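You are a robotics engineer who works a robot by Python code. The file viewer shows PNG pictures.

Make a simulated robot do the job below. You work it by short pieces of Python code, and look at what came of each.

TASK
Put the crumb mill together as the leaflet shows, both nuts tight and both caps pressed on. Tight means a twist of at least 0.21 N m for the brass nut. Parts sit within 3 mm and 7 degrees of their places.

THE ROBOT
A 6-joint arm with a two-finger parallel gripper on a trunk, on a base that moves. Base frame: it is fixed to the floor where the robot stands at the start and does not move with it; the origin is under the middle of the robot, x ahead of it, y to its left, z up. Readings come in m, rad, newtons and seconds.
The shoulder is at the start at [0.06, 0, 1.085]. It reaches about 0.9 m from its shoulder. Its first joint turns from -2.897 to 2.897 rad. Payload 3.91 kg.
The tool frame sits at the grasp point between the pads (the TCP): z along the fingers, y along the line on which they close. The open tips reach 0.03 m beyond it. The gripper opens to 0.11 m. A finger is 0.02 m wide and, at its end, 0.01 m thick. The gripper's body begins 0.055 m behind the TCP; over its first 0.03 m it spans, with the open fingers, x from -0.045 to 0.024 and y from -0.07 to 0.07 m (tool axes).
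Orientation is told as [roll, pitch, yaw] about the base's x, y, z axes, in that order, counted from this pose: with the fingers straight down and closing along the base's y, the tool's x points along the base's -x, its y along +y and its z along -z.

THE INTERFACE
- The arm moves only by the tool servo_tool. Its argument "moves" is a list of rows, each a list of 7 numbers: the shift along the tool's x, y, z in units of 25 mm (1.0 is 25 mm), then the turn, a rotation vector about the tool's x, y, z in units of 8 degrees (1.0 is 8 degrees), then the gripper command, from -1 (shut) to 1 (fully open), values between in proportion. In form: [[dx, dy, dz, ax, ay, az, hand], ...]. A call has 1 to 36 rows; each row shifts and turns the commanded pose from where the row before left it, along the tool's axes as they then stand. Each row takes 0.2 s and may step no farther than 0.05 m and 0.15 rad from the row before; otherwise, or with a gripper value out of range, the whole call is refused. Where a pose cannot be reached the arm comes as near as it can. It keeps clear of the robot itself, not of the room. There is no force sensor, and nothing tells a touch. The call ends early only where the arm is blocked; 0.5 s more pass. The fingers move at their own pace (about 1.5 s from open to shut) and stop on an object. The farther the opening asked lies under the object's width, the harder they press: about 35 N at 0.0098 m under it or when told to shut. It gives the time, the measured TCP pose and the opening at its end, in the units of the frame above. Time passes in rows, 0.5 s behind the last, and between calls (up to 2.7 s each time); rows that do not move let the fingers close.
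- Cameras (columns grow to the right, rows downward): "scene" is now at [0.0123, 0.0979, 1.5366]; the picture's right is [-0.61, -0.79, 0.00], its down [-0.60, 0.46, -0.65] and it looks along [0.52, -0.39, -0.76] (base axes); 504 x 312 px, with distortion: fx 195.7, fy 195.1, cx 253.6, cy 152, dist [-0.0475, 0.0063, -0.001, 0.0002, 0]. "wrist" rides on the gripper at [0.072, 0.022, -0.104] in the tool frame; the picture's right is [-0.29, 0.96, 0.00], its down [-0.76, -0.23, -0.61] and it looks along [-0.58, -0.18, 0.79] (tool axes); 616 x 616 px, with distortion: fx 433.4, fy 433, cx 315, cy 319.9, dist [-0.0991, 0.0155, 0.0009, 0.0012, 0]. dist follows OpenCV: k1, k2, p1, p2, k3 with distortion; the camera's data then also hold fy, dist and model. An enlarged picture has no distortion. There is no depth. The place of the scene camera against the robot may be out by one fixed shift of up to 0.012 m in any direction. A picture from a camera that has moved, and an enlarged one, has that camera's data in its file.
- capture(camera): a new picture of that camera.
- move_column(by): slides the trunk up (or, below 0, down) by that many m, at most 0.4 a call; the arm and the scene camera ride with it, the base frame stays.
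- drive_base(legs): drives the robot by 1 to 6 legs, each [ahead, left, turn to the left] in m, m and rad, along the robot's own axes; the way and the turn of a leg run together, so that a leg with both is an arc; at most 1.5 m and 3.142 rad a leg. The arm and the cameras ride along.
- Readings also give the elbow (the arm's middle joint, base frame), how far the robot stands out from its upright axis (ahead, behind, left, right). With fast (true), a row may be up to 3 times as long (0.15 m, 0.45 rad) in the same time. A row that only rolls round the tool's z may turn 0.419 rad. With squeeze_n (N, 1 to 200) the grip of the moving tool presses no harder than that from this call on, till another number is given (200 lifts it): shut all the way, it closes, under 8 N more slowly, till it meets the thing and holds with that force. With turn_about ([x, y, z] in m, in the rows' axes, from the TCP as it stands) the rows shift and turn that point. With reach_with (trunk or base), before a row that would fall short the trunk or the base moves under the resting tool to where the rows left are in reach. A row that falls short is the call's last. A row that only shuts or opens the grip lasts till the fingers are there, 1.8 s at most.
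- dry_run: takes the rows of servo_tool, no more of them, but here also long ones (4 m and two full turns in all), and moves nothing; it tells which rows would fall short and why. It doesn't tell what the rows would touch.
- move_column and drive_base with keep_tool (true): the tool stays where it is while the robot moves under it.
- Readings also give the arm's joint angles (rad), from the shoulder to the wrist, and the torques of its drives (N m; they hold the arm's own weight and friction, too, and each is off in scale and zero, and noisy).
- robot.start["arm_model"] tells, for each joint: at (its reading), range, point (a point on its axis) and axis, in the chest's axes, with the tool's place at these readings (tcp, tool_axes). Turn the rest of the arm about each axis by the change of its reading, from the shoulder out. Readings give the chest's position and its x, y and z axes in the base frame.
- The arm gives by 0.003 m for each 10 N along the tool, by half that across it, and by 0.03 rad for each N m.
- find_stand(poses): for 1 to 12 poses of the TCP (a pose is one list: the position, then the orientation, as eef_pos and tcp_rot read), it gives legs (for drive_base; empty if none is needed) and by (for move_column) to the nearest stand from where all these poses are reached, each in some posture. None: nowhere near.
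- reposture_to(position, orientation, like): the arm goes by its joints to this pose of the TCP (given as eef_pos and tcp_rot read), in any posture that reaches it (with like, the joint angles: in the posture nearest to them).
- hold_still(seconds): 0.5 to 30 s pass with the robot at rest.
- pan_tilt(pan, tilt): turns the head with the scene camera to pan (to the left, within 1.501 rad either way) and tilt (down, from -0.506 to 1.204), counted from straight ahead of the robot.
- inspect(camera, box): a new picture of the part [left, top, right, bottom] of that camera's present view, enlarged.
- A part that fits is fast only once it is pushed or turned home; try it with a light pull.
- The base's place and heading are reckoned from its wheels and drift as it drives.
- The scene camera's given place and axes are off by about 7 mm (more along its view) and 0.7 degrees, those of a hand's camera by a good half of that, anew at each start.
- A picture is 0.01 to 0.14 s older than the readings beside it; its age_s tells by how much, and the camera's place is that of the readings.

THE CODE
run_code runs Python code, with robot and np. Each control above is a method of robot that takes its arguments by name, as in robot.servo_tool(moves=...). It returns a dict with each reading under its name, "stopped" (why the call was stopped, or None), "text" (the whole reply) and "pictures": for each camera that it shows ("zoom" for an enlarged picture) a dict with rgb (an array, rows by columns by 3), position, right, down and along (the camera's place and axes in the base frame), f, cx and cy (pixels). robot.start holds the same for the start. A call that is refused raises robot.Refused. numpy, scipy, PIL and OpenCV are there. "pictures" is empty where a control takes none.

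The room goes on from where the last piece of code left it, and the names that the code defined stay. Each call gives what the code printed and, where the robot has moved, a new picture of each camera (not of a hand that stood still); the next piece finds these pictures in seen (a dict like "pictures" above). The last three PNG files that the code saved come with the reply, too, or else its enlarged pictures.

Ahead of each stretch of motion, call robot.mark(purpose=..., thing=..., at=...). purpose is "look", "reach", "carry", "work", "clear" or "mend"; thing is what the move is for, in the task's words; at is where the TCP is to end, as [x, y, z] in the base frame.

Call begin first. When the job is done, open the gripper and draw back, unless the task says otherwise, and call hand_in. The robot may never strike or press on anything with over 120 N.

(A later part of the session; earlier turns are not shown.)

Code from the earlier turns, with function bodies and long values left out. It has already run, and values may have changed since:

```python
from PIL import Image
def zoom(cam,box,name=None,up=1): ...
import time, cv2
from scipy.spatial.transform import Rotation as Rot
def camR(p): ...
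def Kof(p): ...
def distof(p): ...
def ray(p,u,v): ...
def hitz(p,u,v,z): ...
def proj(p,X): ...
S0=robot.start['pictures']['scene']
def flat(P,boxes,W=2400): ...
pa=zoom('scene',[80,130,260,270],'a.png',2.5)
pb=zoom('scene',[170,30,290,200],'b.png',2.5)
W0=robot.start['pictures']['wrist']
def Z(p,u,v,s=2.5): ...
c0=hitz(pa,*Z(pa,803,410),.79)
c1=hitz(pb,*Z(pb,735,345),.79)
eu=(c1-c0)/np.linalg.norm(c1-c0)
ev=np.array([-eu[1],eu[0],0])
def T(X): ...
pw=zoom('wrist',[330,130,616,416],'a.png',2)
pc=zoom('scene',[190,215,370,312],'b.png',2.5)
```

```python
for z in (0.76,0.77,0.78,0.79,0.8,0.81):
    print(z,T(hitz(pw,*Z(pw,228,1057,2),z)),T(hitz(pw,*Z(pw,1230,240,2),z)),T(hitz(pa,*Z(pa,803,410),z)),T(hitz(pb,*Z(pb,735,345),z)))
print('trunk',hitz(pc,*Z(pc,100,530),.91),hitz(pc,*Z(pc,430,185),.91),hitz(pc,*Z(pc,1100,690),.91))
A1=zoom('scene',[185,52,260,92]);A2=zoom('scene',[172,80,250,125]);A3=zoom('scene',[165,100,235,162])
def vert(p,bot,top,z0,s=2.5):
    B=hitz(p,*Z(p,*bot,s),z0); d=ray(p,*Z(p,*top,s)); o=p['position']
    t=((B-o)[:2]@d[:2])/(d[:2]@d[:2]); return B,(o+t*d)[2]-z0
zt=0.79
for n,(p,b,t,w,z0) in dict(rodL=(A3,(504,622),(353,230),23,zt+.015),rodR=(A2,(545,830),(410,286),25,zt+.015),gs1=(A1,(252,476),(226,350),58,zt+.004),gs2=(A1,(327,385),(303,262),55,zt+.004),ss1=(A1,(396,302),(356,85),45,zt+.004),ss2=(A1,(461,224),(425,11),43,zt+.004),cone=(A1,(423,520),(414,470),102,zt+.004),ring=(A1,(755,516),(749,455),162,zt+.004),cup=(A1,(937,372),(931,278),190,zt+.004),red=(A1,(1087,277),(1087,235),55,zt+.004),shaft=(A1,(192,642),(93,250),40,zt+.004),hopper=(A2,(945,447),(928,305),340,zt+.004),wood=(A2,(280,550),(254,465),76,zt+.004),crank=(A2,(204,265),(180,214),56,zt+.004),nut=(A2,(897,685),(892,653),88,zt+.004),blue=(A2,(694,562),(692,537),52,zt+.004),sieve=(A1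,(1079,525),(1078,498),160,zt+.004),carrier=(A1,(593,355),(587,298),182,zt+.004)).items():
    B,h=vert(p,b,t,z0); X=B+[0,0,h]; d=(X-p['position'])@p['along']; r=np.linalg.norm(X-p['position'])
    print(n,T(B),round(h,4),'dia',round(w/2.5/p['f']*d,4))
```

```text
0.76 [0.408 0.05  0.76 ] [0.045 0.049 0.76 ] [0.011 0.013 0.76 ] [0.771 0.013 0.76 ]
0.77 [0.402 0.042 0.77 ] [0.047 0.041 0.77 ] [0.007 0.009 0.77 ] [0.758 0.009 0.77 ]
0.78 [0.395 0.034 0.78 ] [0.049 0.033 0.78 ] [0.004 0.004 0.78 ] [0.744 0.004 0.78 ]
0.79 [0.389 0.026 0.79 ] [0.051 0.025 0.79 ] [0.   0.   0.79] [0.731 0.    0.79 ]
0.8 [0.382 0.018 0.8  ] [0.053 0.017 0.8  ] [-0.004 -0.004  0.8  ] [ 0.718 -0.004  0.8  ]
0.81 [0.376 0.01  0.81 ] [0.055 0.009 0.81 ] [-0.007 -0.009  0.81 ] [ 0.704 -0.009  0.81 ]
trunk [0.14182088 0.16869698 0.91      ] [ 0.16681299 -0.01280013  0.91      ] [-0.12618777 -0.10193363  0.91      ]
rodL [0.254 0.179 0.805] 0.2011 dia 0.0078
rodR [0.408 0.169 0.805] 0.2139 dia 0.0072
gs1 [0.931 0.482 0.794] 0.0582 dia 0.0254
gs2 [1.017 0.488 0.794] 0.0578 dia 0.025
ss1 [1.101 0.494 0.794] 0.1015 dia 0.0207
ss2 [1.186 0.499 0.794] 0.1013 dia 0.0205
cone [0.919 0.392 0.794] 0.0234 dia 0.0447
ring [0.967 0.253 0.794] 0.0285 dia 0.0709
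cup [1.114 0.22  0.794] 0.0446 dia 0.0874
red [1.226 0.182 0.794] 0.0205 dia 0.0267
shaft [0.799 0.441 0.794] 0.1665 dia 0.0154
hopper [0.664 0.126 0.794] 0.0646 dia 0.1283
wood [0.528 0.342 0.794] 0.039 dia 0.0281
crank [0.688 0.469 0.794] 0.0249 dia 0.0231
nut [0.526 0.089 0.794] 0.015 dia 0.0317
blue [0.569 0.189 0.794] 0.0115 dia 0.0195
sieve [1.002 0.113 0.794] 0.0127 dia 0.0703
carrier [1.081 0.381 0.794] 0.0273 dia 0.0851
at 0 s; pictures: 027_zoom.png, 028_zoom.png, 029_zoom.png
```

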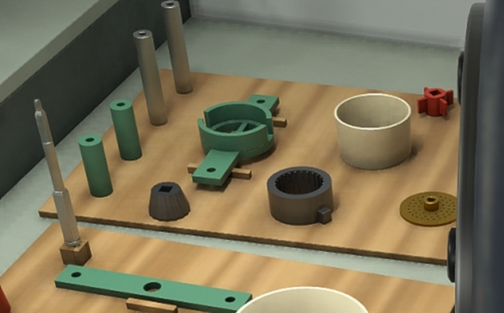

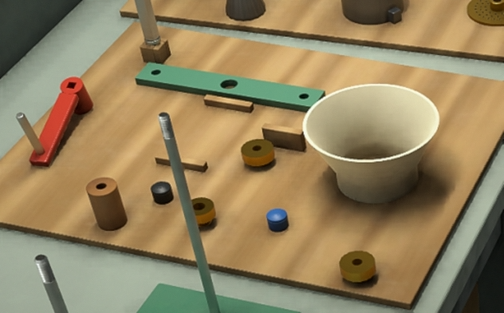

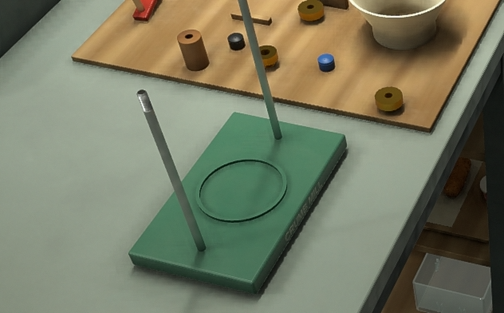

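```python
from scipy.optimize import least_squares
AM=robot.start['arm_model']
JI=[0,1,3,4,5,6]
q_at=np.array(AM['at']); JP=np.array(AM['point']); JA=np.array(AM['axis']); JR=np.array(AM['range'])
def fk(q):
    R=np.eye(3); t=np.zeros(3)
    for i in JI:
        a=JA[i]/np.linalg.norm(JA[i]); Ri=Rot.from_rotvec(a*(q[i]-q_at[i])).as_matrix(); ti=JP[i]-Ri@JP[i]
        t=R@ti+t; R=R@Ri
    return R@np.array(AM['tcp'])+t, R@np.array(AM['tool_axes']).T
RD=np.diag([-1.,1,-1])
def ik(p,R,q0):
    def f(x):
        q=np.zeros(7); q[JI]=x; pp,RR=fk(q)
        return np.r_[pp-p,0.2*Rot.from_matrix(RR@R.T).as_rotvec()]
    x0=np.clip(np.array(q0)[JI],JR[JI,0]+1e-3,JR[JI,1]-1e-3)
    s=least_squares(f,x0,bounds=(JR[JI,0],JR[JI,1])); q=np.zeros(7); q[JI]=s.x
    return q,np.linalg.norm(s.fun)
def Rz(a): return Rot.from_euler('z',a,degrees=True).as_matrix()
def Ry(a): return Rot.from_euler('y',a,degrees=True).as_matrix()
def Rx(a): return Rot.from_euler('x',a,degrees=True).as_matrix()
# orientation: camera side (tool +x) toward azimuth az; tilt>0 swings the fingers toward az (camera on top)
def ori(az,tilt=0): return Rz(az)@Ry(-tilt)@Rz(180)@RD
print(ori(0,55).round(2))
# robot frame here = table axes: x=v, y=-u
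def tst(name,u,v,z,az,tilt,us,vs,zc=1.13):
    p=np.array([v-vs,-(u-us),z-zc]); out=[]
    a0=np.degrees(np.arctan2(p[1],p[0]-.06))
    for j5,j7 in((0.5,2.5),(-0.5,-2.5),(0.5,-2.5),(-.5,2.5)):
        q,e=ik(p,ori(az,tilt),[-np.radians(a0),.8,0,1,j5,1,j7])
        if e<1e-3 and not any(np.allclose(q,o,atol=.02) for o in out): out.append(q)
    print(name,'dir',round(a0),[o[JI].round(2).tolist() for o in out])
for us,vs in((0.68,-.345),):
  for az in (-10,0,10,70,80):
    tst(f'mill lo {az}',.31,.16,.92,az,55,us,vs); tst(f'mill hi {az}',.31,.16,1.07,az,55,us,vs)
  for az in (-60,-10,0):
    tst(f'ss2 {az}',1.13,.47,.91,az,55,us,vs); tst(f'gs1 {az}',.89,.455,.88,az,55,us,vs)
  tst('carrier',1.03,.36,.86,-130,0,us,vs);tst('carrier',1.03,.36,.86,-60,20,us,vs)
  tst('nutL',.23,.16,1.03,-90,0,us,vs)
  tst('crank',.65,.44,.86,-90,0,us,vs);tst('shaft',.76,.42,.99,-90,0,us,vs);tst('red',1.17,.17,.86,-100,55,us,vs)
```

```text
[[ 0.57 -0.    0.82]
 [-0.   -1.    0.  ]
 [ 0.82 -0.   -0.57]]
mill lo -10 dir 40 [[-0.96, 1.09, 1.4, 1.66, -0.84, 2.32], [-0.96, 1.09, 1.4, -1.48, 0.84, -0.82]]
mill hi -10 dir 40 [[-0.96, 0.78, 1.42, 1.91, -0.9, 1.95], [-0.96, 0.78, 1.42, -1.24, 0.9, -1.2]]
mill lo 0 dir 40 [[-0.93, 1.06, 1.5, 1.43, -0.72, 2.41], [-0.93, 1.06, 1.5, -1.71, 0.72, -0.73]]
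mill hi 0 dir 40 [[-0.93, 0.73, 1.52, 1.78, -0.73, 1.95], [-0.93, 0.73, 1.52, -1.36, 0.73, -1.19]]
mill lo 10 dir 40 [[-0.88, 1.03, 1.58, 1.14, -0.63, 2.55], [-0.88, 1.03, 1.58, -2.0, 0.63, -0.59]]
mill hi 10 dir 40 [[-0.88, 0.69, 1.6, 1.62, -0.56, 1.97], [-0.88, 0.69, 1.6, -1.52, 0.56, -1.17]]
mill lo 70 dir 40 [[-0.5, 1.03, 1.58, 1.99, 0.63, 0.6], [-0.5, 1.03, 1.58, -1.16, -0.63, -2.54]]
mill hi 70 dir 40 [[-0.5, 0.69, 1.6, 1.52, 0.57, 1.17], [-0.5, 0.69, 1.6, -1.63, -0.57, -1.97]]
mill lo 80 dir 40 [[-0.46, 1.06, 1.5, 1.7, 0.73, 0.73], [-0.46, 1.06, 1.5, -1.44, -0.73, -2.41]]
mill hi 80 dir 40 [[-0.46, 0.73, 1.52, 1.36, 0.74, 1.19], [-0.46, 0.73, 1.52, -1.79, -0.74, -1.95]]
ss2 -60 dir -31 []
gs1 -60 dir -16 [[0.1, 1.57, 0.41, 2.03, -0.84, 1.6], [0.1, 1.57, 0.41, -1.11, 0.84, -1.54]]
ss2 -10 dir -31 []
gs1 -10 dir -16 [[0.3, 1.39, 0.83, -1.27, -0.11, -1.95]]
ss2 0 dir -31 []
gs1 0 dir -16 [[0.35, 1.41, 0.79, 1.51, 0.29, 1.42], [0.35, 1.41, 0.79, -1.63, -0.29, -1.72]]
carrier dir -28 []
carrier dir -28 [[0.44, 1.52, 0.34, -0.23, 1.0, -2.44]]
nutL dir 45 [[-0.79, 1.09, 0.67, 0.0, 1.39, -0.78]]
crank dir 2 []
shaft dir -6 []
red dir -47 [[0.59, 1.39, 0.91, 1.84, -0.89, 2.07], [0.59, 1.39, 0.91, -1.3, 0.89, -1.07]]
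at 0 s; pictures: none, as the robot has not moved
```

```python
th=0.6143
D=(0.75+0.189)*eu+0.053*ev
b=Rz(-np.degrees(th/2))@D/(np.sin(th/2)/(th/2))
print(D,b)
robot.mark(purpose='reach',thing='crumb mill parts on the table',at=(D+Rz(np.degrees(th))@np.array([.3255,-.23,1.09])).tolist())
r=robot.drive_base(legs=[[float(b[0]),float(b[1]),th]])
print(r['text'])
r=robot.pan_tilt(pan=0.2,tilt=0.85)
print(r['text'])
```

```text
[ 5.84559817e-01 -7.36763069e-01 -1.42607621e-16] [ 3.39763700e-01 -8.92994557e-01 -1.44874843e-16]
time: 5.1
eef_pos: [0.9887, -0.7451, 1.0882]
tcp_rot: [0.0, 0.0, 0.606]
opening: 0.1099
joint angles: [0.714, 0.218, 0.0, 1.733, 0.0, 1.19, -0.714]
joint torques: [0.69, -9.93, -0.19, -8.61, 0.0, -0.07, 0.02]
elbow: [0.6905, -0.7127, 1.4492]
trunk travel left (down, up): [-0.525, 0.065]
robot x, y, heading: [0.5944, -0.7408, 0.606]
stands out: [0.379, 0.296, 0.296, 0.299]
chest position: [0.5902, -0.7407, 1.0849]
chest axes: [[0.8226, 0.5687, -0.0001], [-0.5687, 0.8226, -0.0002], [0.0, 0.0002, 1.0]]
head pan, tilt: [-0.653, 0.866]
time: 6.6
eef_pos: [0.9887, -0.7452, 1.0881]
tcp_rot: [0.001, 0.0, 0.603]
opening: 0.1099
joint angles: [0.714, 0.218, 0.0, 1.733, 0.0, 1.19, -0.714]
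joint torques: [0.84, -9.73, 0.01, -8.77, -0.06, 0.02, -0.01]
elbow: [0.6863, -0.7104, 1.4462]
trunk travel left (down, up): [-0.525, 0.065]
robot x, y, heading: [0.5943, -0.7407, 0.606]
stands out: [0.379, 0.296, 0.296, 0.299]
chest position: [0.5902, -0.7406, 1.0849]
chest axes: [[0.8226, 0.5686, -0.0002], [-0.5686, 0.8226, 0.0], [0.0001, 0.0001, 1.0]]
head pan, tilt: [0.199, 0.848]
at 7 s; pictures: scene, wrist
```

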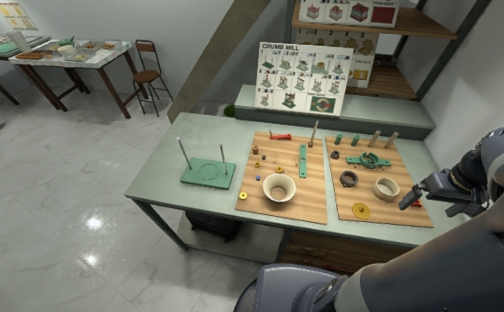

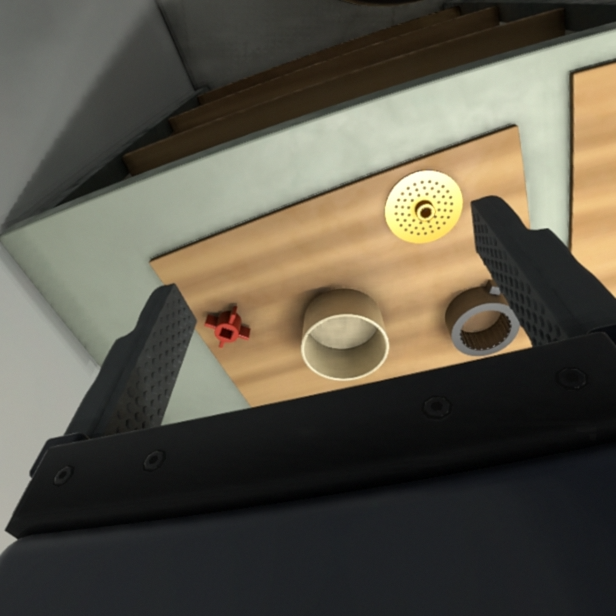

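```python
import pickle,os
O0=np.array([0.5902,-0.7406,0]); RW=Rz(np.degrees(0.605))   # working frame: x ahead (into table), y left
def toW(p):
    q=dict(p); q['position']=RW.T@(np.array(p['position'])-O0)
    M=RW.T@camR(p); U,_,Vt=np.linalg.svd(M); M=U@Vt
    q['right'],q['down'],q['along']=M.T; return q
def toB(X): return (O0+RW@np.array(X,float))
RAW={}
def rawpic(cam): return robot.capture(camera=cam)['pictures'][cam]
def mosaic(cam,box,k=6.0):
    """one undistorted pinhole picture of box at k times, stitched from enlarged pictures"""
    base=S0 if cam=='scene' else W0
    Hh,Ww=base['rgb'].shape[:2]; f=base['f']*k
    l,t,r,b=box
    pts=np.array([[[x,y]] for x in np.linspace(l,r,5) for y in np.linspace(t,b,5)],float)
    n=cv2.undistortPoints(pts,Kof(base),distof(base))[:,0]; lo=n.min(0); hi=n.max(0)
    Wm,Hm=np.ceil((hi-lo)*f).astype(int); cx,cy=-lo*f
    acc=np.zeros((Hm,Wm,3),'f4'); w=np.zeros((Hm,Wm,1),'f4')
    tw,thh=Ww/k*0.92,Hh/k*0.92
    nx=max(1,int(np.ceil((r-l-tw*.12)/(tw*.88)))); ny=max(1,int(np.ceil((b-t-thh*.12)/(thh*.88))))
    xs=np.linspace(l,r-tw,nx) if nx>1 else [(l+r-tw)/2]; ys=np.linspace(t,b-thh,ny) if ny>1 else [(t+b-thh)/2]
    for x in xs:
        for y in ys:
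            x=min(max(x,0),Ww-tw); y=min(max(y,0),Hh-thh)
            q=zoom(cam,[int(x),int(y),min(Ww,int(x+tw)+1),min(Hh,int(y+thh)+1)]); s=f/q['f']
            M=np.array([[s,0,cx-s*q['cx']],[0,s,cy-s*q['cy']]])
            hq,wq=q['rgb'].shape[:2]
            m=np.minimum.outer(np.minimum(np.arange(hq),np.arange(hq)[::-1]),np.minimum(np.arange(wq),np.arange(wq)[::-1])).astype('f4'); m=np.clip(m-1,0,25)
            mm=cv2.warpAffine(m,M,(Wm,Hm))[...,None]
            acc+=cv2.warpAffine(q['rgb'].astype('f4'),M,(Wm,Hm),flags=cv2.INTER_CUBIC)*mm; w+=mm
    out=dict(rgb=np.clip(acc/np.maximum(w,1e-3),0,255).astype('u1'),f=f,cx=cx,cy=cy,cam=cam,**{a:q[a] for a in('position','right','down','along')})
    return toW(out)
def save(p,name,box=None,up=1):
    im=Image.fromarray(p['rgb'] if isinstance(p,dict) else p)
    if box: im=im.crop(box)
    if up!=1: im=im.resize((int(im.width*up),int(im.height*up)),Image.LANCZOS)
    im.save(name)
t0=time.time()
M1=mosaic('scene',[165,115,445,232]); print(M1['rgb'].shape,time.time()-t0,{k:v for k,v in M1.items() if k!='rgb'})
ML=mosaic('scene',[250,38,352,120])
save(M1,'a.png'); save(ML,'b.png',up=2.6)
```

```text
(740, 1751, 3) 7.024336576461792 {'f': 1174.1999999999998, 'cx': np.float64(541.706981545034), 'cy': np.float64(231.42271064924455), 'cam': 'scene', 'position': array([0.03077726, 0.17057107, 1.538     ]), 'right': array([ 1.97074674e-01, -9.80388481e-01,  1.55027492e-06]), 'down': array([-0.73601522, -0.14795256, -0.66059945]), 'along': array([ 0.64764432,  0.13018628, -0.75073855])}
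at 7 s; pictures: a.png, b.png
```

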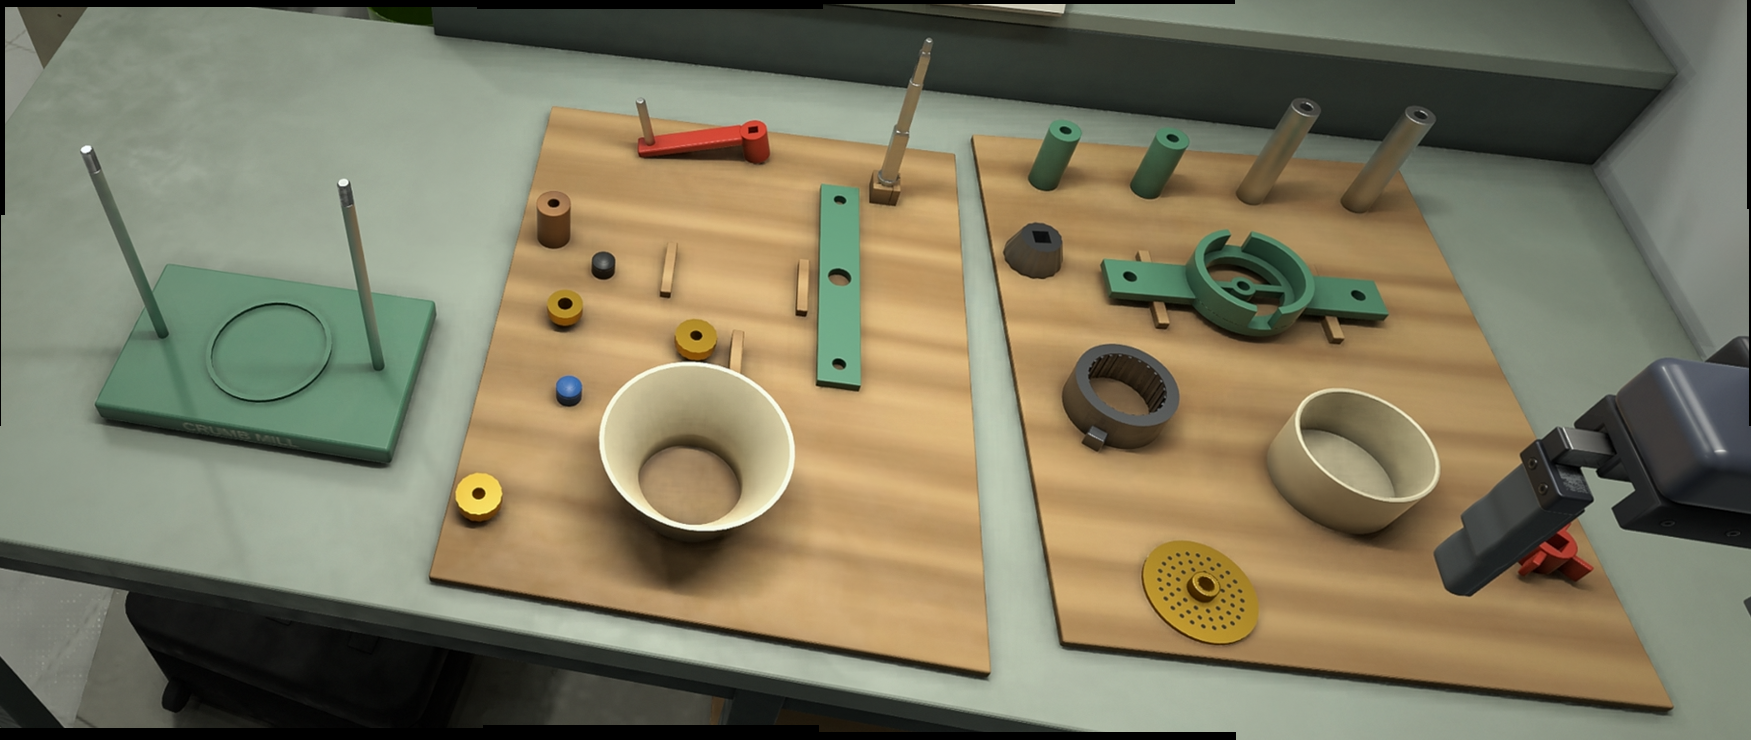

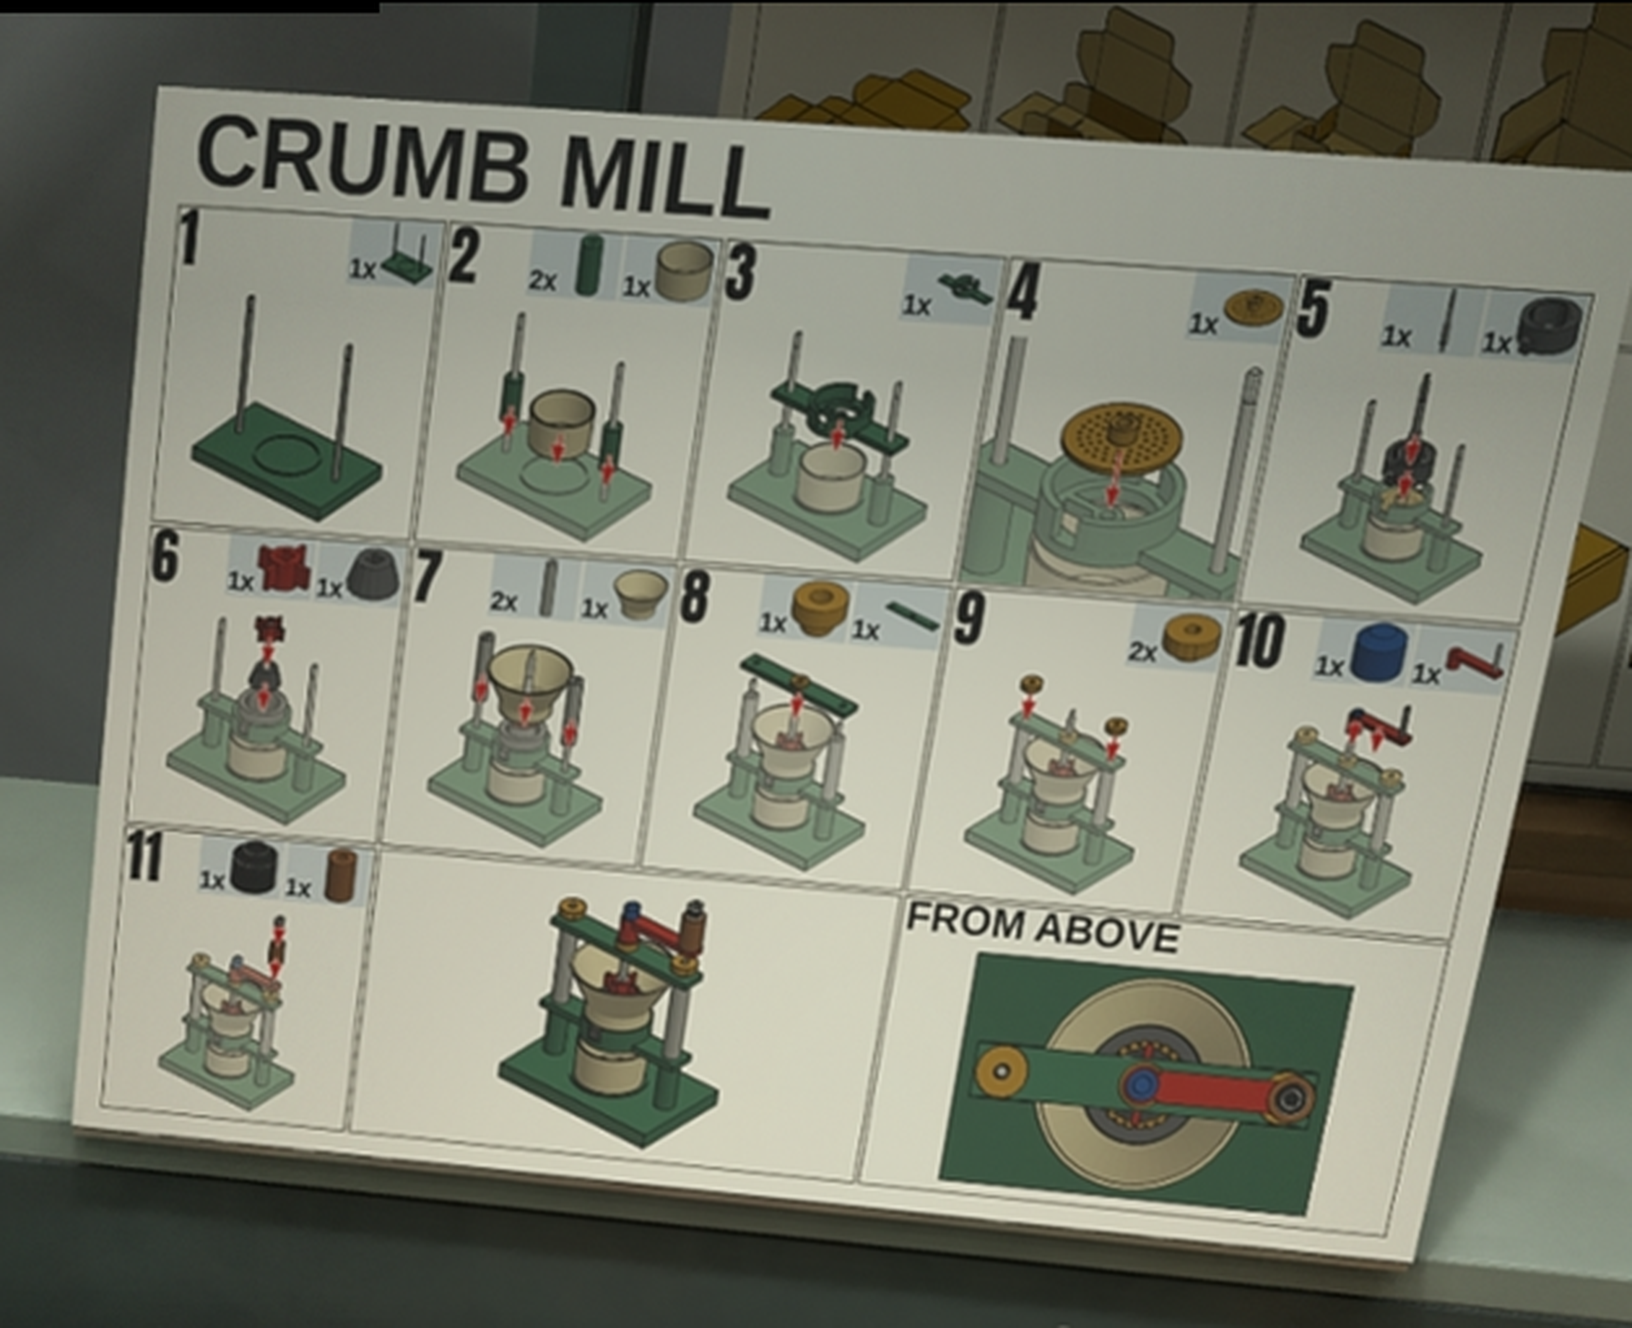

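```python
V1=mosaic('wrist',[130,100,616,420],3.5); save(V1,'a.png'); print(V1['rgb'].shape)
MG=mosaic('scene',[390,130,504,240]); save(MG,'b.png',up=1.8)
r0=robot.capture(camera='wrist'); print(r0.keys()); print({k:v for k,v in r0['pictures']['wrist'].items() if k!='rgb'})
```

```text
(1202, 1815, 3)
dict_keys(['stopped', 'text', 'taken', 'pictures'])
{'position': array([ 0.917 , -0.7675,  1.1931]), 'right': array([-3.055e-01,  9.522e-01,  6.000e-04]), 'down': array([0.7569, 0.2424, 0.6069]), 'along': array([ 0.5778,  0.1858, -0.7947]), 'f': 433.4, 'cx': 315.0, 'cy': 319.9, 'fy': 433.0, 'dist': array([-0.0991,  0.0155,  0.0009,  0.0012,  0.    ]), 'model': 'radial', 'age_s': 0.095}
at 7 s; pictures: a.png, b.png
```

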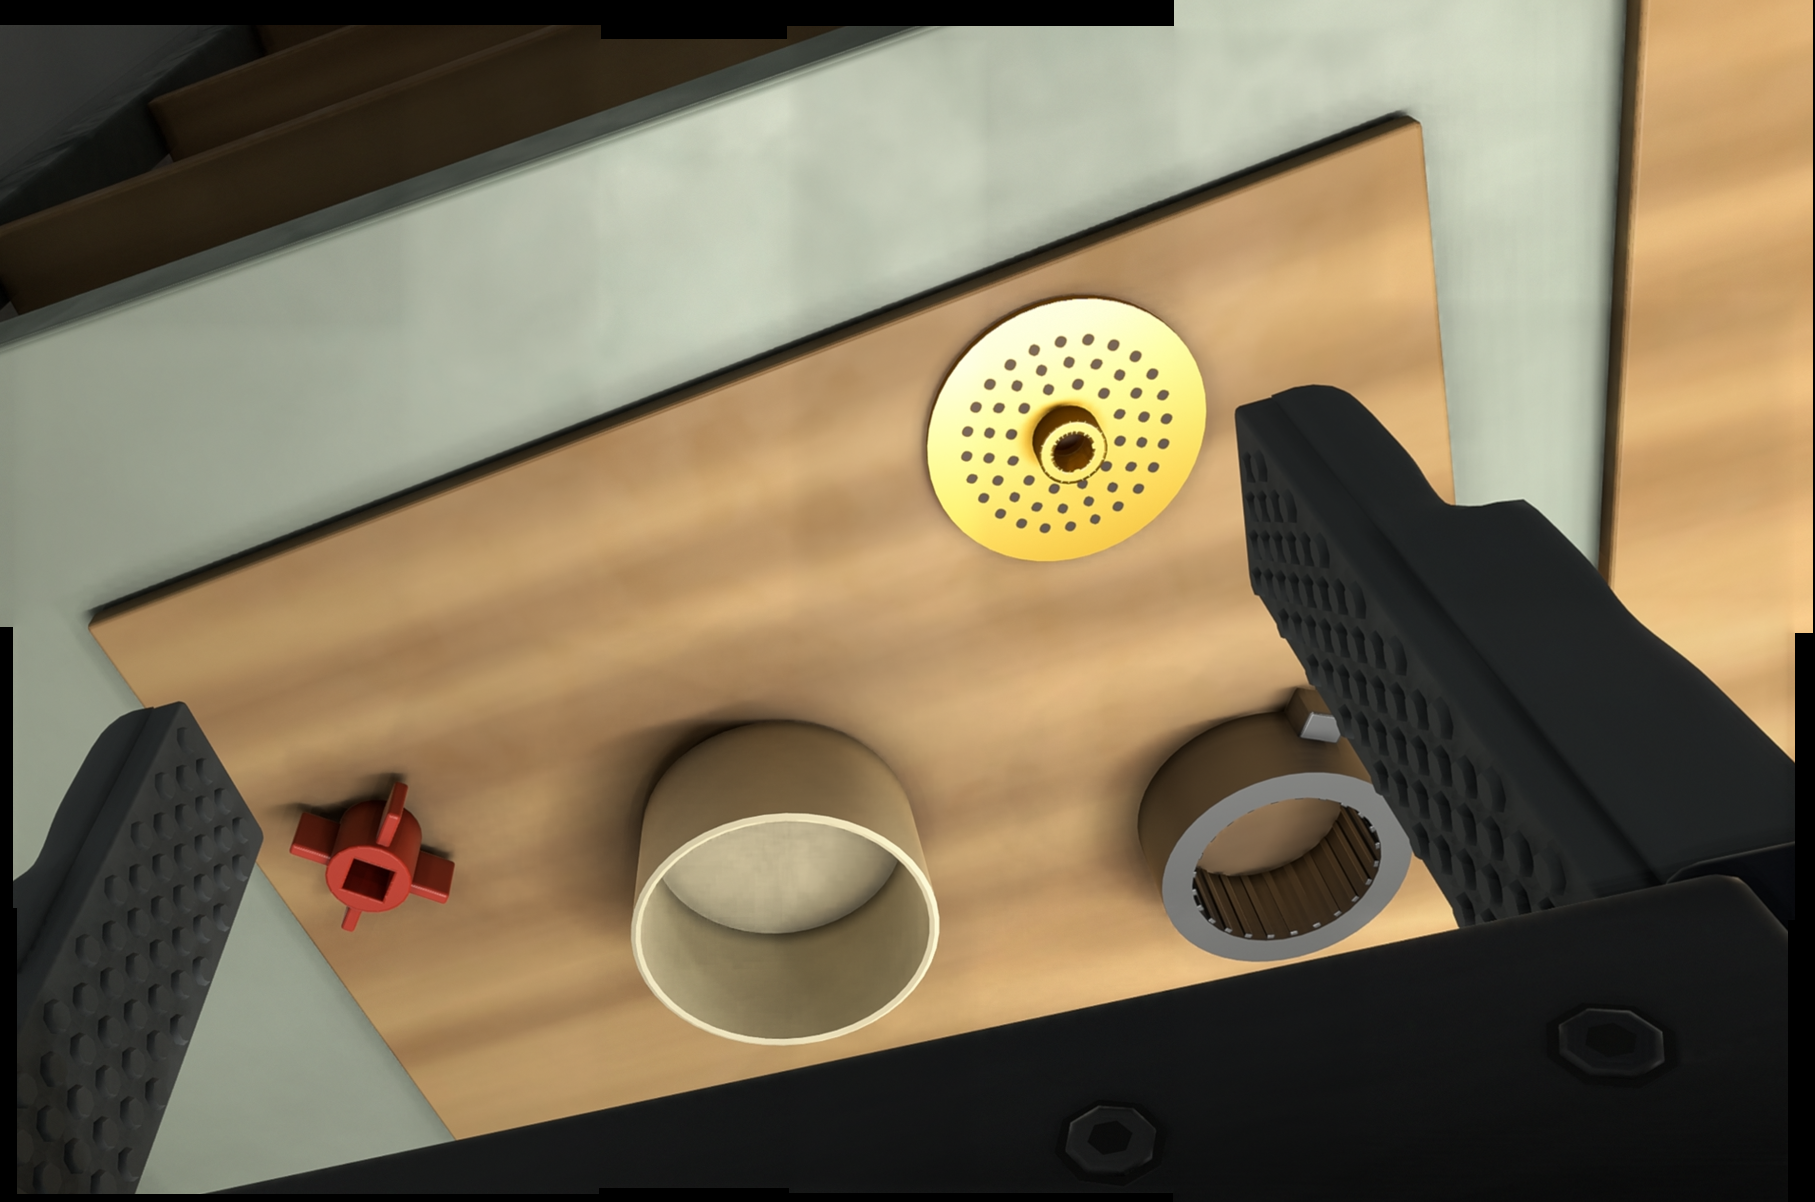

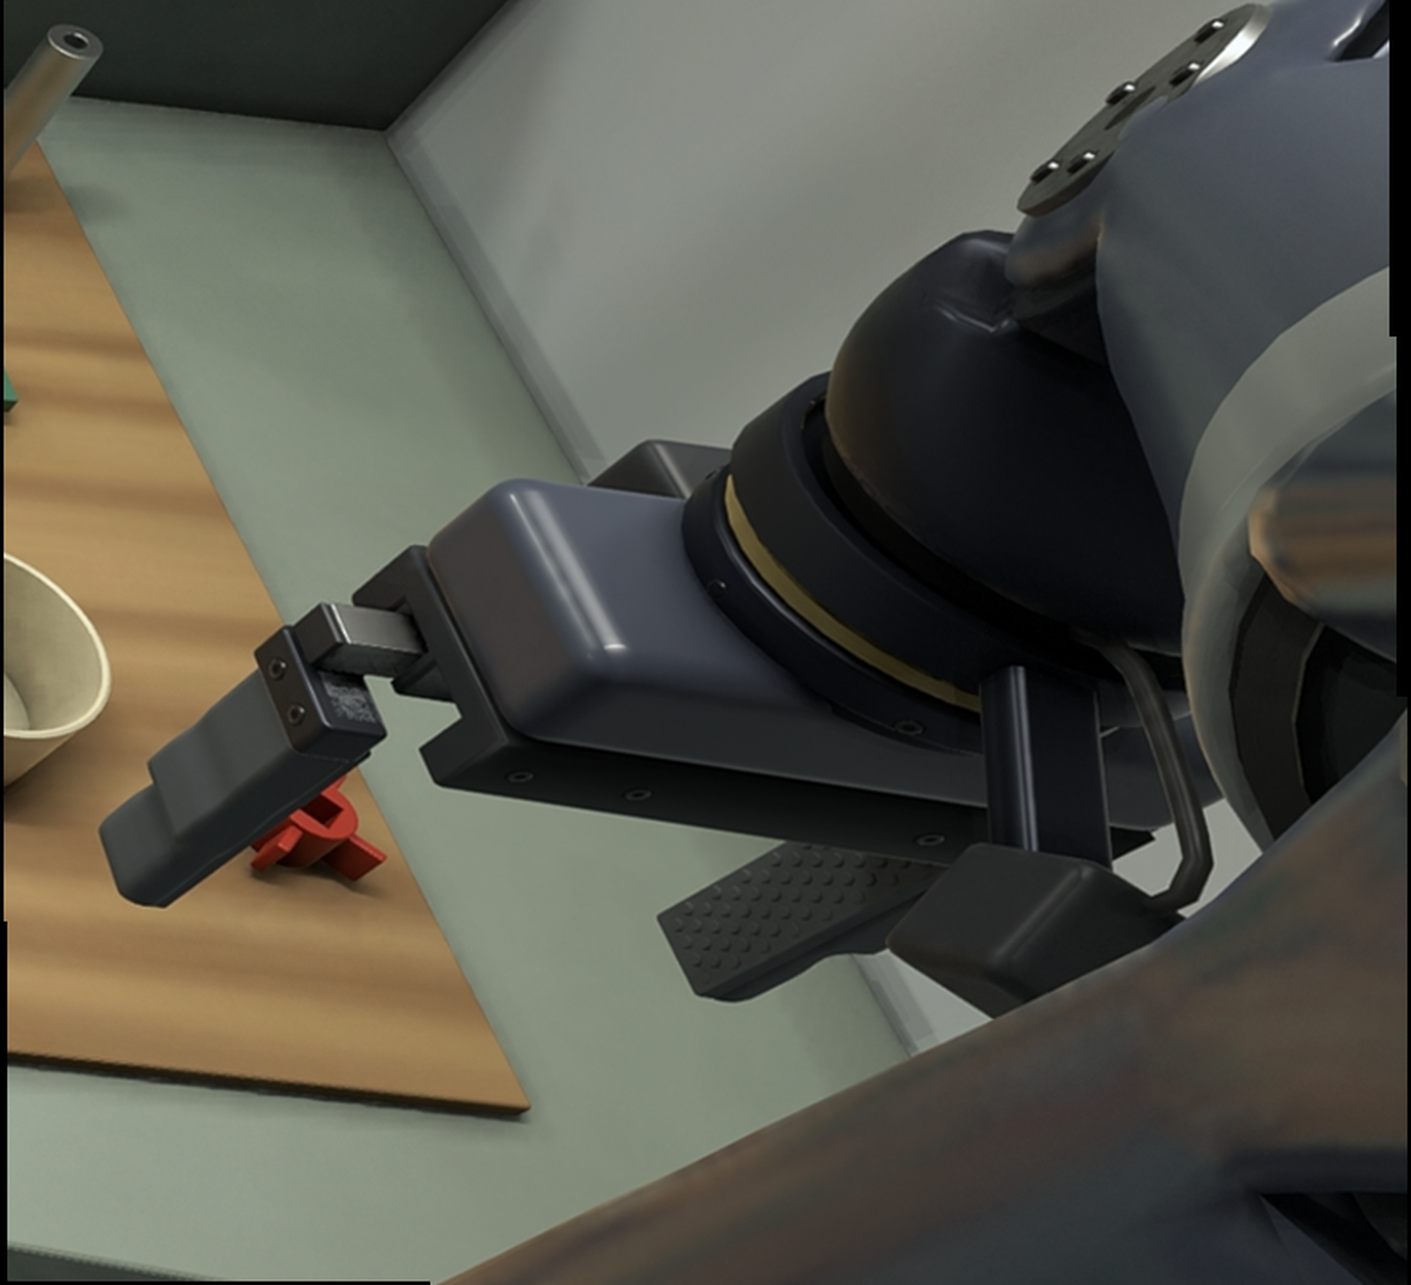

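```python
lib=r'''
from scipy.ndimage import map_coordinates, gaussian_filter
CAL={'scene':np.zeros(6),'wrist':np.zeros(6)}
def pose(p,cal=None):
    c=(CAL if cal is None else cal)[p['cam']]; R=camR(p)
    return np.array(p['position'])+R@c[:3], R@Rot.from_rotvec(c[3:]).as_matrix()
def pr(p,X,cal=None):
    o,R=pose(p,cal); Xc=(np.atleast_2d(X)-o)@R
    return Xc[:,:2]/Xc[:,2:]*p['f']+[p['cx'],p['cy']]
def rays(p,uv,cal=None):
    o,R=pose(p,cal); uv=np.atleast_2d(np.array(uv,float))
    d=np.c_[(uv-[p['cx'],p['cy']])/p['f'],np.ones(len(uv))]@R.T
    return o,d/np.linalg.norm(d,axis=1)[:,None]
def onz(p,uv,z,cal=None):
    o,d=rays(p,uv,cal); X=o+d*((z-o[2])/d[:,2:]); return X[0] if np.ndim(uv)==1 else X
def tri(obs):
    A=np.zeros((3,3));b=np.zeros(3);L=[]
    for p,uv in obs:
        o,d=rays(p,uv); d=d[0]; M=np.eye(3)-np.outer(d,d); A+=M; b+=M@o; L.append((M,o))
    X=np.linalg.solve(A,b); return X,[round(1000*np.linalg.norm(M@(X-o)),2) for M,o in L]
def basis(n):
    n=np.array(n,float)/np.linalg.norm(n); a=np.array([1.,0,0])-n[0]*n; a/=np.linalg.norm(a); return a,np.cross(n,a),n
def circ(c,r,n=(0,0,1),N=90,ang=None):
    a,b,_=basis(n); t=np.linspace(0,2*np.pi,N,endpoint=False) if ang is None else np.radians(ang)
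    return np.array(c)+r*(np.outer(np.cos(t),a)+np.outer(np.sin(t),b))
def smooth(p):
    if 'sm' not in p: p['sm']=cv2.GaussianBlur(np.sqrt(p['rgb'].astype('f4'))*16,(0,0),0.8)
    return p['sm']
def snap(p,uv,nr,w,sign=0,thr=1.5):
    im=smooth(p); s=np.arange(-w-1,w+1.01,.25); tg=np.c_[-nr[:,1],nr[:,0]]; pf=0
    for k in(-1,0,1):
        P=uv[:,None]+s[None,:,None]*nr[:,None]+k*tg[:,None]
        pf=pf+np.stack([map_coordinates(im[...,c],[P[...,1],P[...,0]],order=1,mode='nearest') for c in range(3)],-1)/3
    g=pf[:,4:]-pf[:,:-4]; sm=s[2:-2]; m=np.linalg.norm(g,axis=2)
    if sign: m=m*(sign*g.sum(2)>0)
    i=m.argmax(1); ok=(i>1)&(i<len(sm)-2)&(m.max(1)>thr)
    out=[]
    for j in range(len(uv)):
        a,b=max(0,i[j]-4),min(len(sm),i[j]+5); ww=np.clip(m[j,a:b]-.6*m[j,i[j]],0,None); out.append((sm[a:b]*ww).sum()/(ww.sum()+1e-9))
    P=uv+np.array(out)[:,None]*nr; H,W=im.shape[:2]
    ok&=(P[:,0]>2)&(P[:,1]>2)&(P[:,0]<W-3)&(P[:,1]<H-3)
    return P[ok]
def snapc(p,c,r,w,n=(0,0,1),sign=0,ang=None,N=120):
    ang=np.linspace(0,360,N,endpoint=False) if ang is None else np.array(ang,float)
    uv=pr(p,circ(c,r,n,ang=ang)); t=pr(p,circ(c,r,n,ang=ang+.1))-uv; nr=np.c_[t[:,1],-t[:,0]]; nr/=np.linalg.norm(nr,axis=1)[:,None]
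    nr*=np.sign(((uv-pr(p,c))*nr).sum(1))[:,None]
    return snap(p,uv,nr,w,sign)
def cres(p,pts,c,r,n=(0,0,1),cal=None):
    o,R=pose(p,cal); a,b,_=basis(n); K=np.array([[p['f'],0,p['cx']],[0,p['f'],p['cy']],[0,0,1]])
    Hi=np.linalg.inv(K@R.T@np.c_[a,b,np.array(c)-o]); y=np.c_[pts,np.ones(len(pts))]@Hi.T
    xy=y[:,:2]/y[:,2:]; rho=np.linalg.norm(xy,axis=1); u=xy/rho[:,None]
    g=(u@Hi[:2,:2]-rho[:,None]*Hi[2,:2])/y[:,2:]
    return (rho-r)/np.linalg.norm(g,axis=1)
def fitc(p,c,r,ws=(8,4,2),n=(0,0,1),sign=0,ang=None,fix='z'):
    """fit a circle in one picture; fix='z' keeps its height, 'r' keeps its radius"""
    c=np.array(c,float)
    for w in ws:
        pts=snapc(p,c,r,w,n,sign,ang)
        un=(lambda x:(np.r_[x[:2],c[2]],x[2])) if fix=='z' else (lambda x:(x,r))
        s=least_squares(lambda x:cres(p,pts,*un(x),n),np.r_[c[:2],r] if fix=='z' else c,loss='cauchy',f_scale=max(.4,w/8),x_scale=1e-3)
        c,r=un(s.x)
    e=cres(p,pts,c,r,n); good=abs(e)<1.0
    return dict(p=p,c=c,r=r,n=np.array(n,float),pts=pts[good],frac=good.sum()/(120 if ang is None else len(ang)),rms=e[good].std())
def show(p,name,curves=(),pts=(),box=None,up=None,size=900,pad=25,gain=1):
    cs=[pr(p,c) for c in curves]
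    if box is None:
        al=np.vstack(cs+list(pts)); box=[*(al.min(0)-pad),*(al.max(0)+pad)]
    H,W=p['rgb'].shape[:2]; box=[max(0,int(box[0])),max(0,int(box[1])),min(W,int(box[2])),min(H,int(box[3]))]
    if up is None: up=size/max(box[2]-box[0],box[3]-box[1])
    src=p['rgb'][box[1]:box[3],box[0]:box[2]]
    if gain!=1: src=(255*(src/255.)**(1/gain)).astype('u1')
    im=cv2.resize(src,None,fx=up,fy=up,interpolation=cv2.INTER_CUBIC)
    tf=lambda q:np.round(((q-box[:2]+.5)*up-.5)*16).astype(int)
    for c in cs:
        for q in tf(c): cv2.circle(im,(int(q[0]),int(q[1])),14,(0,255,255),-1,cv2.LINE_AA,4)
    for c in pts:
        for q in tf(np.atleast_2d(c)): cv2.circle(im,(int(q[0]),int(q[1])),16,(255,0,255),-1,cv2.LINE_AA,4)
    if name: Image.fromarray(im).save(name)
    return im
def sheet(ims,name,cols=3):
    h=max(i.shape[0] for i in ims); w=max(i.shape[1] for i in ims); rows=-(-len(ims)//cols)
    S=np.zeros((rows*h,min(cols,len(ims))*w,3),'u1')
    for k,i in enumerate(ims): S[k//cols*h:k//cols*h+i.shape[0],k%cols*w:k%cols*w+i.shape[1]]=i
    Image.fromarray(S).save(name)
def mm(x): return np.round(np.array(x)*1000,2).tolist()
def rep(f): return f"c={mm(f['c'])} d={f['r']*2000:.2f} frac={f['frac']:.2f} rms={f['rms']:.2f}"
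'''
exec(lib)
for n,a,b in [('hub',(1205,584),(1073,452)),('cup',(1366,445),(785,928)),('ring',(1128,385),(1287,866)),('c1',(1061,641),(1421,124)),('c2',(1672,707),(90,626))]:
    X,e=tri([(M1,a),(V1,b)]); print(n,mm(X),e)
# finger corners seen by the wrist camera
wp=toW(dict(r0['pictures']['wrist'])); print(wp['position'],camR(wp))
print(RW.T@(np.array([0.9887,-0.7452,1.0881])-O0))
```

```text
hub [414.93, -162.73, 862.39] [np.float64(1.06), np.float64(1.06)]
cup [505.81, -256.27, 901.22] [np.float64(1.45), np.float64(1.45)]
ring [540.9, -126.92, 879.71] [np.float64(0.67), np.float64(0.67)]
c1 [370.08, -79.81, 845.75] [np.float64(1.84), np.float64(1.84)]
c2 [380.91, -392.33, 881.08] [np.float64(2.28), np.float64(2.28)]
[ 0.25349399 -0.20799675  1.1931    ] [[ 2.90341792e-01  7.60413585e-01  5.80924112e-01]
 [ 9.56922829e-01 -2.31090638e-01 -1.75772060e-01]
 [ 5.86661803e-04  6.06933519e-01 -7.94752389e-01]]
[ 0.32515078 -0.2304352   1.0881    ]
at 7 s; pictures: none, as the robot has not moved
```

```python
CAMP=np.array([0.072,0.022,-0.104])
Rt0=Rot.from_euler('xyz',robot.start['tcp_rot']).as_matrix()@RD
Rt1=Rot.from_euler('xyz',[0.0005,0,0.6048]).as_matrix()@RD
Ra=Rt0.T@camR(W0); Rb=Rt1.T@camR(r0['pictures']['wrist'])
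print(Ra.round(4),Rb.round(4),Rot.from_matrix(Ra.T@Rb).as_rotvec(),sep='\n')
print(Rt0.T@(W0['position']-robot.start['eef_pos']),Rt1.T@(r0['pictures']['wrist']['position']-np.array([0.9887,-0.7452,1.0881])))
CAMR=Rot.from_matrix([Ra,Rb]).mean().as_matrix()
print(Rot.from_matrix(CAMR).as_euler('ZYX',degrees=True),Rot.from_matrix(CAMR).as_euler('ZXZ',degrees=True))
def toolof(p):
    R=camR(p)@CAMR.T; return np.array(p['position'])-R@CAMP,R
tp,tR=toolof(V1); print(mm(tp),tR.round(4))
for x,y in((.01,.055),(-.01,.055),(.01,-.055),(-.01,-.055)):
    print(x,y,pr(V1,tp+tR@[x,y,.03]).round(1),pr(MG,tp+tR@[x,y,.03]).round(1)*1.8)
a=show(V1,None,box=[1180,340,1480,640],size=750,gain=2); b=show(V1,None,box=[30,640,330,940],size=750,gain=2); sheet([a,b],'a.png')
```

```text
[[-0.2895 -0.758  -0.5846]
 [ 0.9572 -0.2309 -0.1747]
 [-0.0025 -0.6101  0.7923]]
[[-2.901e-01 -7.605e-01 -5.810e-01]
 [ 9.570e-01 -2.307e-01 -1.761e-01]
 [-1.000e-04 -6.070e-01  7.946e-01]]
[ 0.00383086 -0.0023184  -0.00093958]
[ 0.07323052  0.02372372 -0.10327752] [ 0.07166128  0.02247661 -0.10498877]
[ 1.06847966e+02  7.52990348e-02 -3.74861844e+01] [ -73.25021477   37.48624889 -179.87626904]
[325.26, -230.05, 1088.95] [[-1.0e+00  5.0e-04 -2.2e-03]
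 [ 5.0e-04  1.0e+00 -1.0e-04]
 [ 2.2e-03 -1.0e-04 -1.0e+00]]
0.01 0.055 [[1228.   365.1]] [[166.5  921.42]]
-0.01 0.055 [[1244.2  557.1]] [[140.4  843.84]]
0.01 -0.055 [[136.3 669.8]] [[ 686.52 1012.5 ]]
-0.01 -0.055 [[226.5 818.5]] [[646.2  930.24]]
at 7 s; pictures: a.png
```

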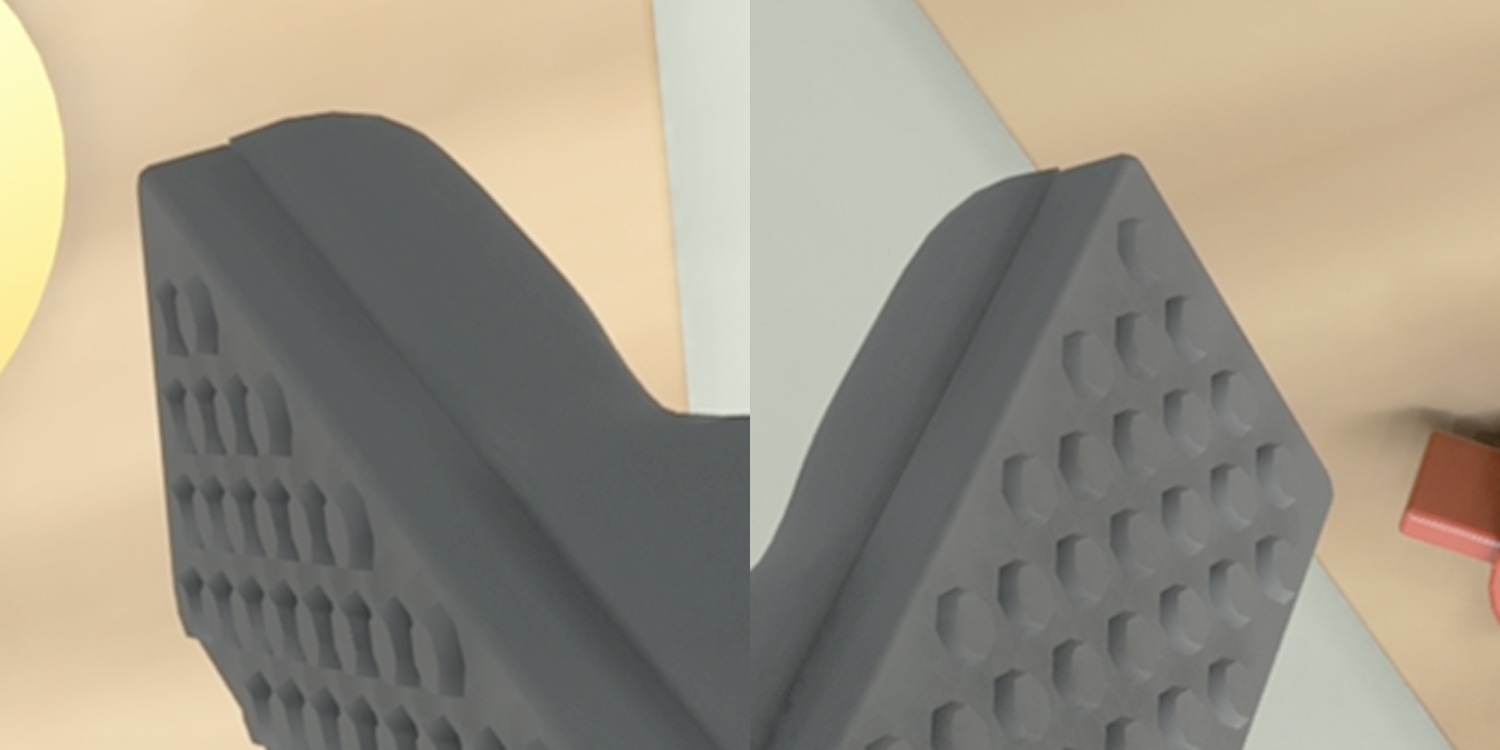

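```python
CAMR=Rot.from_matrix([RD.T@camR(W0),Rb]).mean().as_matrix()
lib2=r'''
from scipy.spatial.transform import Slerp
LOG=[]; ST={'g':1.0}
def now():
    p=toW(dict(robot.capture(camera='wrist')['pictures']['wrist'])); return toolof(p)
def g_of(w): return float(np.clip(w/0.055-1,-1,1))
def path(p0,R0,wps,v=0.22,w=0.65,blend=0.04,vend=None,acc=0.45):
    """wps: list of (pos,R,grip or None[,speed]); corners are rounded; gives poses 0.2 s apart"""
    P=[np.array(p0)]+[np.array(x[0],float) for x in wps]; Rs=[R0]+[x[1] for x in wps]; G=[ST['g']]
    for x in wps: G.append(G[-1] if x[2] is None else x[2])
    V=[x[3] if len(x)>3 else v for x in wps]
    Ls=[max(np.linalg.norm(P[i+1]-P[i]),Rot.from_matrix(Rs[i].T@Rs[i+1]).magnitude()*v/w,1e-5) for i in range(len(wps))]
    S=np.r_[0,np.cumsum(Ls)]; rv=[Rot.from_matrix(Rs[i].T@Rs[i+1]).as_rotvec() for i in range(len(wps))]
    bl=blend if np.ndim(blend) else [blend]*len(wps)
    B=[0]+[min(bl[i],.5*Ls[i],.5*Ls[i+1]) for i in range(len(wps)-1)]+[0]
    def ramp(s,k):
        x=s-S[k]; b=B[k]
        return 0 if x<=-b else (x if x>=b else (x+b)**2/(4*b))
    def at(s):
        p=P[0].copy(); R=Rs[0].copy(); g=G[0]
        for i in range(len(wps)):
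            f=(ramp(s,i)-ramp(s,i+1))/Ls[i]; p+=f*(P[i+1]-P[i]); R=R@Rot.from_rotvec(f*rv[i]).as_matrix(); g+=f*(G[i+1]-G[i])
        return p,R,float(np.clip(g,-1,1))
    ss=np.linspace(0,S[-1],600); vv=np.array([V[min(len(V)-1,np.searchsorted(S,s,'right')-1)] for s in ss],float); ds=ss[1]
    vv[0]=min(vv[0],.01); vv[-1]=min(vv[-1],.01)
    for i in range(1,600): vv[i]=min(vv[i],np.sqrt(vv[i-1]**2+2*acc*ds))
    for i in range(598,-1,-1): vv[i]=min(vv[i],np.sqrt(vv[i+1]**2+2*acc*ds))
    tt=np.r_[0,np.cumsum(2*ds/(vv[1:]+vv[:-1]))]; n=max(1,int(np.ceil(tt[-1]/.2)))
    return [at(np.interp(tt[-1]*(k+1)/n,tt,ss)) for k in range(n)]
def rows_of(p0,R0,ps):
    rows=[]; p,R=p0,R0
    for q,Q,g in ps:
        rows.append([*(R.T@(q-p)/.025),*(np.degrees(Rot.from_matrix(R.T@Q).as_rotvec())/8),g]); p,R=q,Q
    return [[float(x) for x in r] for r in rows]
def azt(R):
    z=R[:,2]; y=R[:,1]; az=np.degrees(np.arctan2(y[1],y[0]))+90; h=np.array([np.cos(np.radians(az)),np.sin(np.radians(az)),0])
    return round(az%360,2),round(np.degrees(np.arctan2(z@h,-z[2])),2),round(np.degrees(np.arcsin(y[2])),2)
def status(r,tgt=None):
    p,R=now(); ST['r']=r; ST['q']=np.array(r['joint angles']); LOG.append((r['time'],p,R,{k:v for k,v in r.items() if k not in('pictures','text')}))
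    s=f"t={r['time']} stop={r['stopped']} tcp={mm(p)} az/tilt/roll={[float(x) for x in azt(R)]} open={r['opening']*1000:.1f}"
    if tgt is not None: s+=f" err={mm(p-tgt[0])} {np.degrees(Rot.from_matrix(R@tgt[1].T).as_rotvec()).round(2).tolist()}"
    print(s); print('   q',np.array(r['joint angles'])[JI].tolist(),'tau',np.array(r['joint torques'])[JI].tolist(),'eef-tcp',mm(RW.T@(np.array(r['eef_pos'])-O0)-p),'chest z',r['chest position'][2])
    return p,R
def check(ps,q=None):
    q=ST['q'].copy() if q is None else q; ch=RW.T@(np.array(ST['r']['chest position'])-O0); Rc=RW.T@np.array(ST['r']['chest axes']).T; out=[]
    for p,R,g in ps:
        q2,e=ik(Rc.T@(p-ch),Rc.T@R,q); out.append(np.r_[q2[JI],e*1000,abs(q2-q).max()]); q=q2
    return np.array(out)
def go(wps,dry=False,squeeze=None,tail=(),start=None,**kw):
    p0,R0=now() if start is None else start; ps=path(p0,R0,wps,**kw); rows=rows_of(p0,R0,ps)
    rows+=[[0,0,0,0,0,0,float(g)] for g in tail]
    if dry:
        c=check(ps); print(len(rows),'rows'); print(np.array2string(c[np.unique(np.r_[0:len(c):max(1,len(c)//10),len(c)-1])].round(2),suppress_small=True),'max err/step',c[:,6].max().round(2),c[:,7].max().round(2))
        if len(rows)<=36: print(robot.dry_run(moves=rows)['text'])
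        return ps
    ex={} if squeeze is None else dict(squeeze_n=squeeze)
    for i in range(0,len(rows),36):
        r=robot.servo_tool(moves=rows[i:i+36],**ex)
        if r['stopped']: print(r['text']); break
    ST['g']=rows[-1][6]; ST['cmd']=ps[-1][:2]
    return status(r,ps[-1])
def grip(g,squeeze=None,n=1):
    ex={} if squeeze is None else dict(squeeze_n=squeeze)
    r=robot.servo_tool(moves=[[0,0,0,0,0,0,float(g)]]*n,**ex); ST['g']=float(g); return status(r)
def mark(purpose,thing,at): robot.mark(purpose=purpose,thing=thing,at=toB(at).round(4).tolist())
'''
exec(lib2)
ST['r']=r; ST['q']=np.array(r['joint angles'])
mark('reach','cup',[.506,-.256,.90])
go([([.506,-.256,.972],ori(170),1.0)])
V2=mosaic('wrist',[60,20,616,420],3); save(V2,'a.png',up=.8)
```

```text
t=9.3 stop=None tcp=[506.12, -256.74, 971.5] az/tilt/roll=[170.1, -0.1, 0.33] open=109.9 err=[0.12, -0.74, -0.5] [0.3, -0.15, 0.1]
   q [0.525, 0.773, 1.3, 0.007, 1.066, -0.356] tau [1.27, -18.0, -8.13, 0.0, 0.09, 0.04] eef-tcp [-0.4, -0.21, 1.4] chest z 1.0844
at 9 s; pictures: scene, wrist, a.png
```

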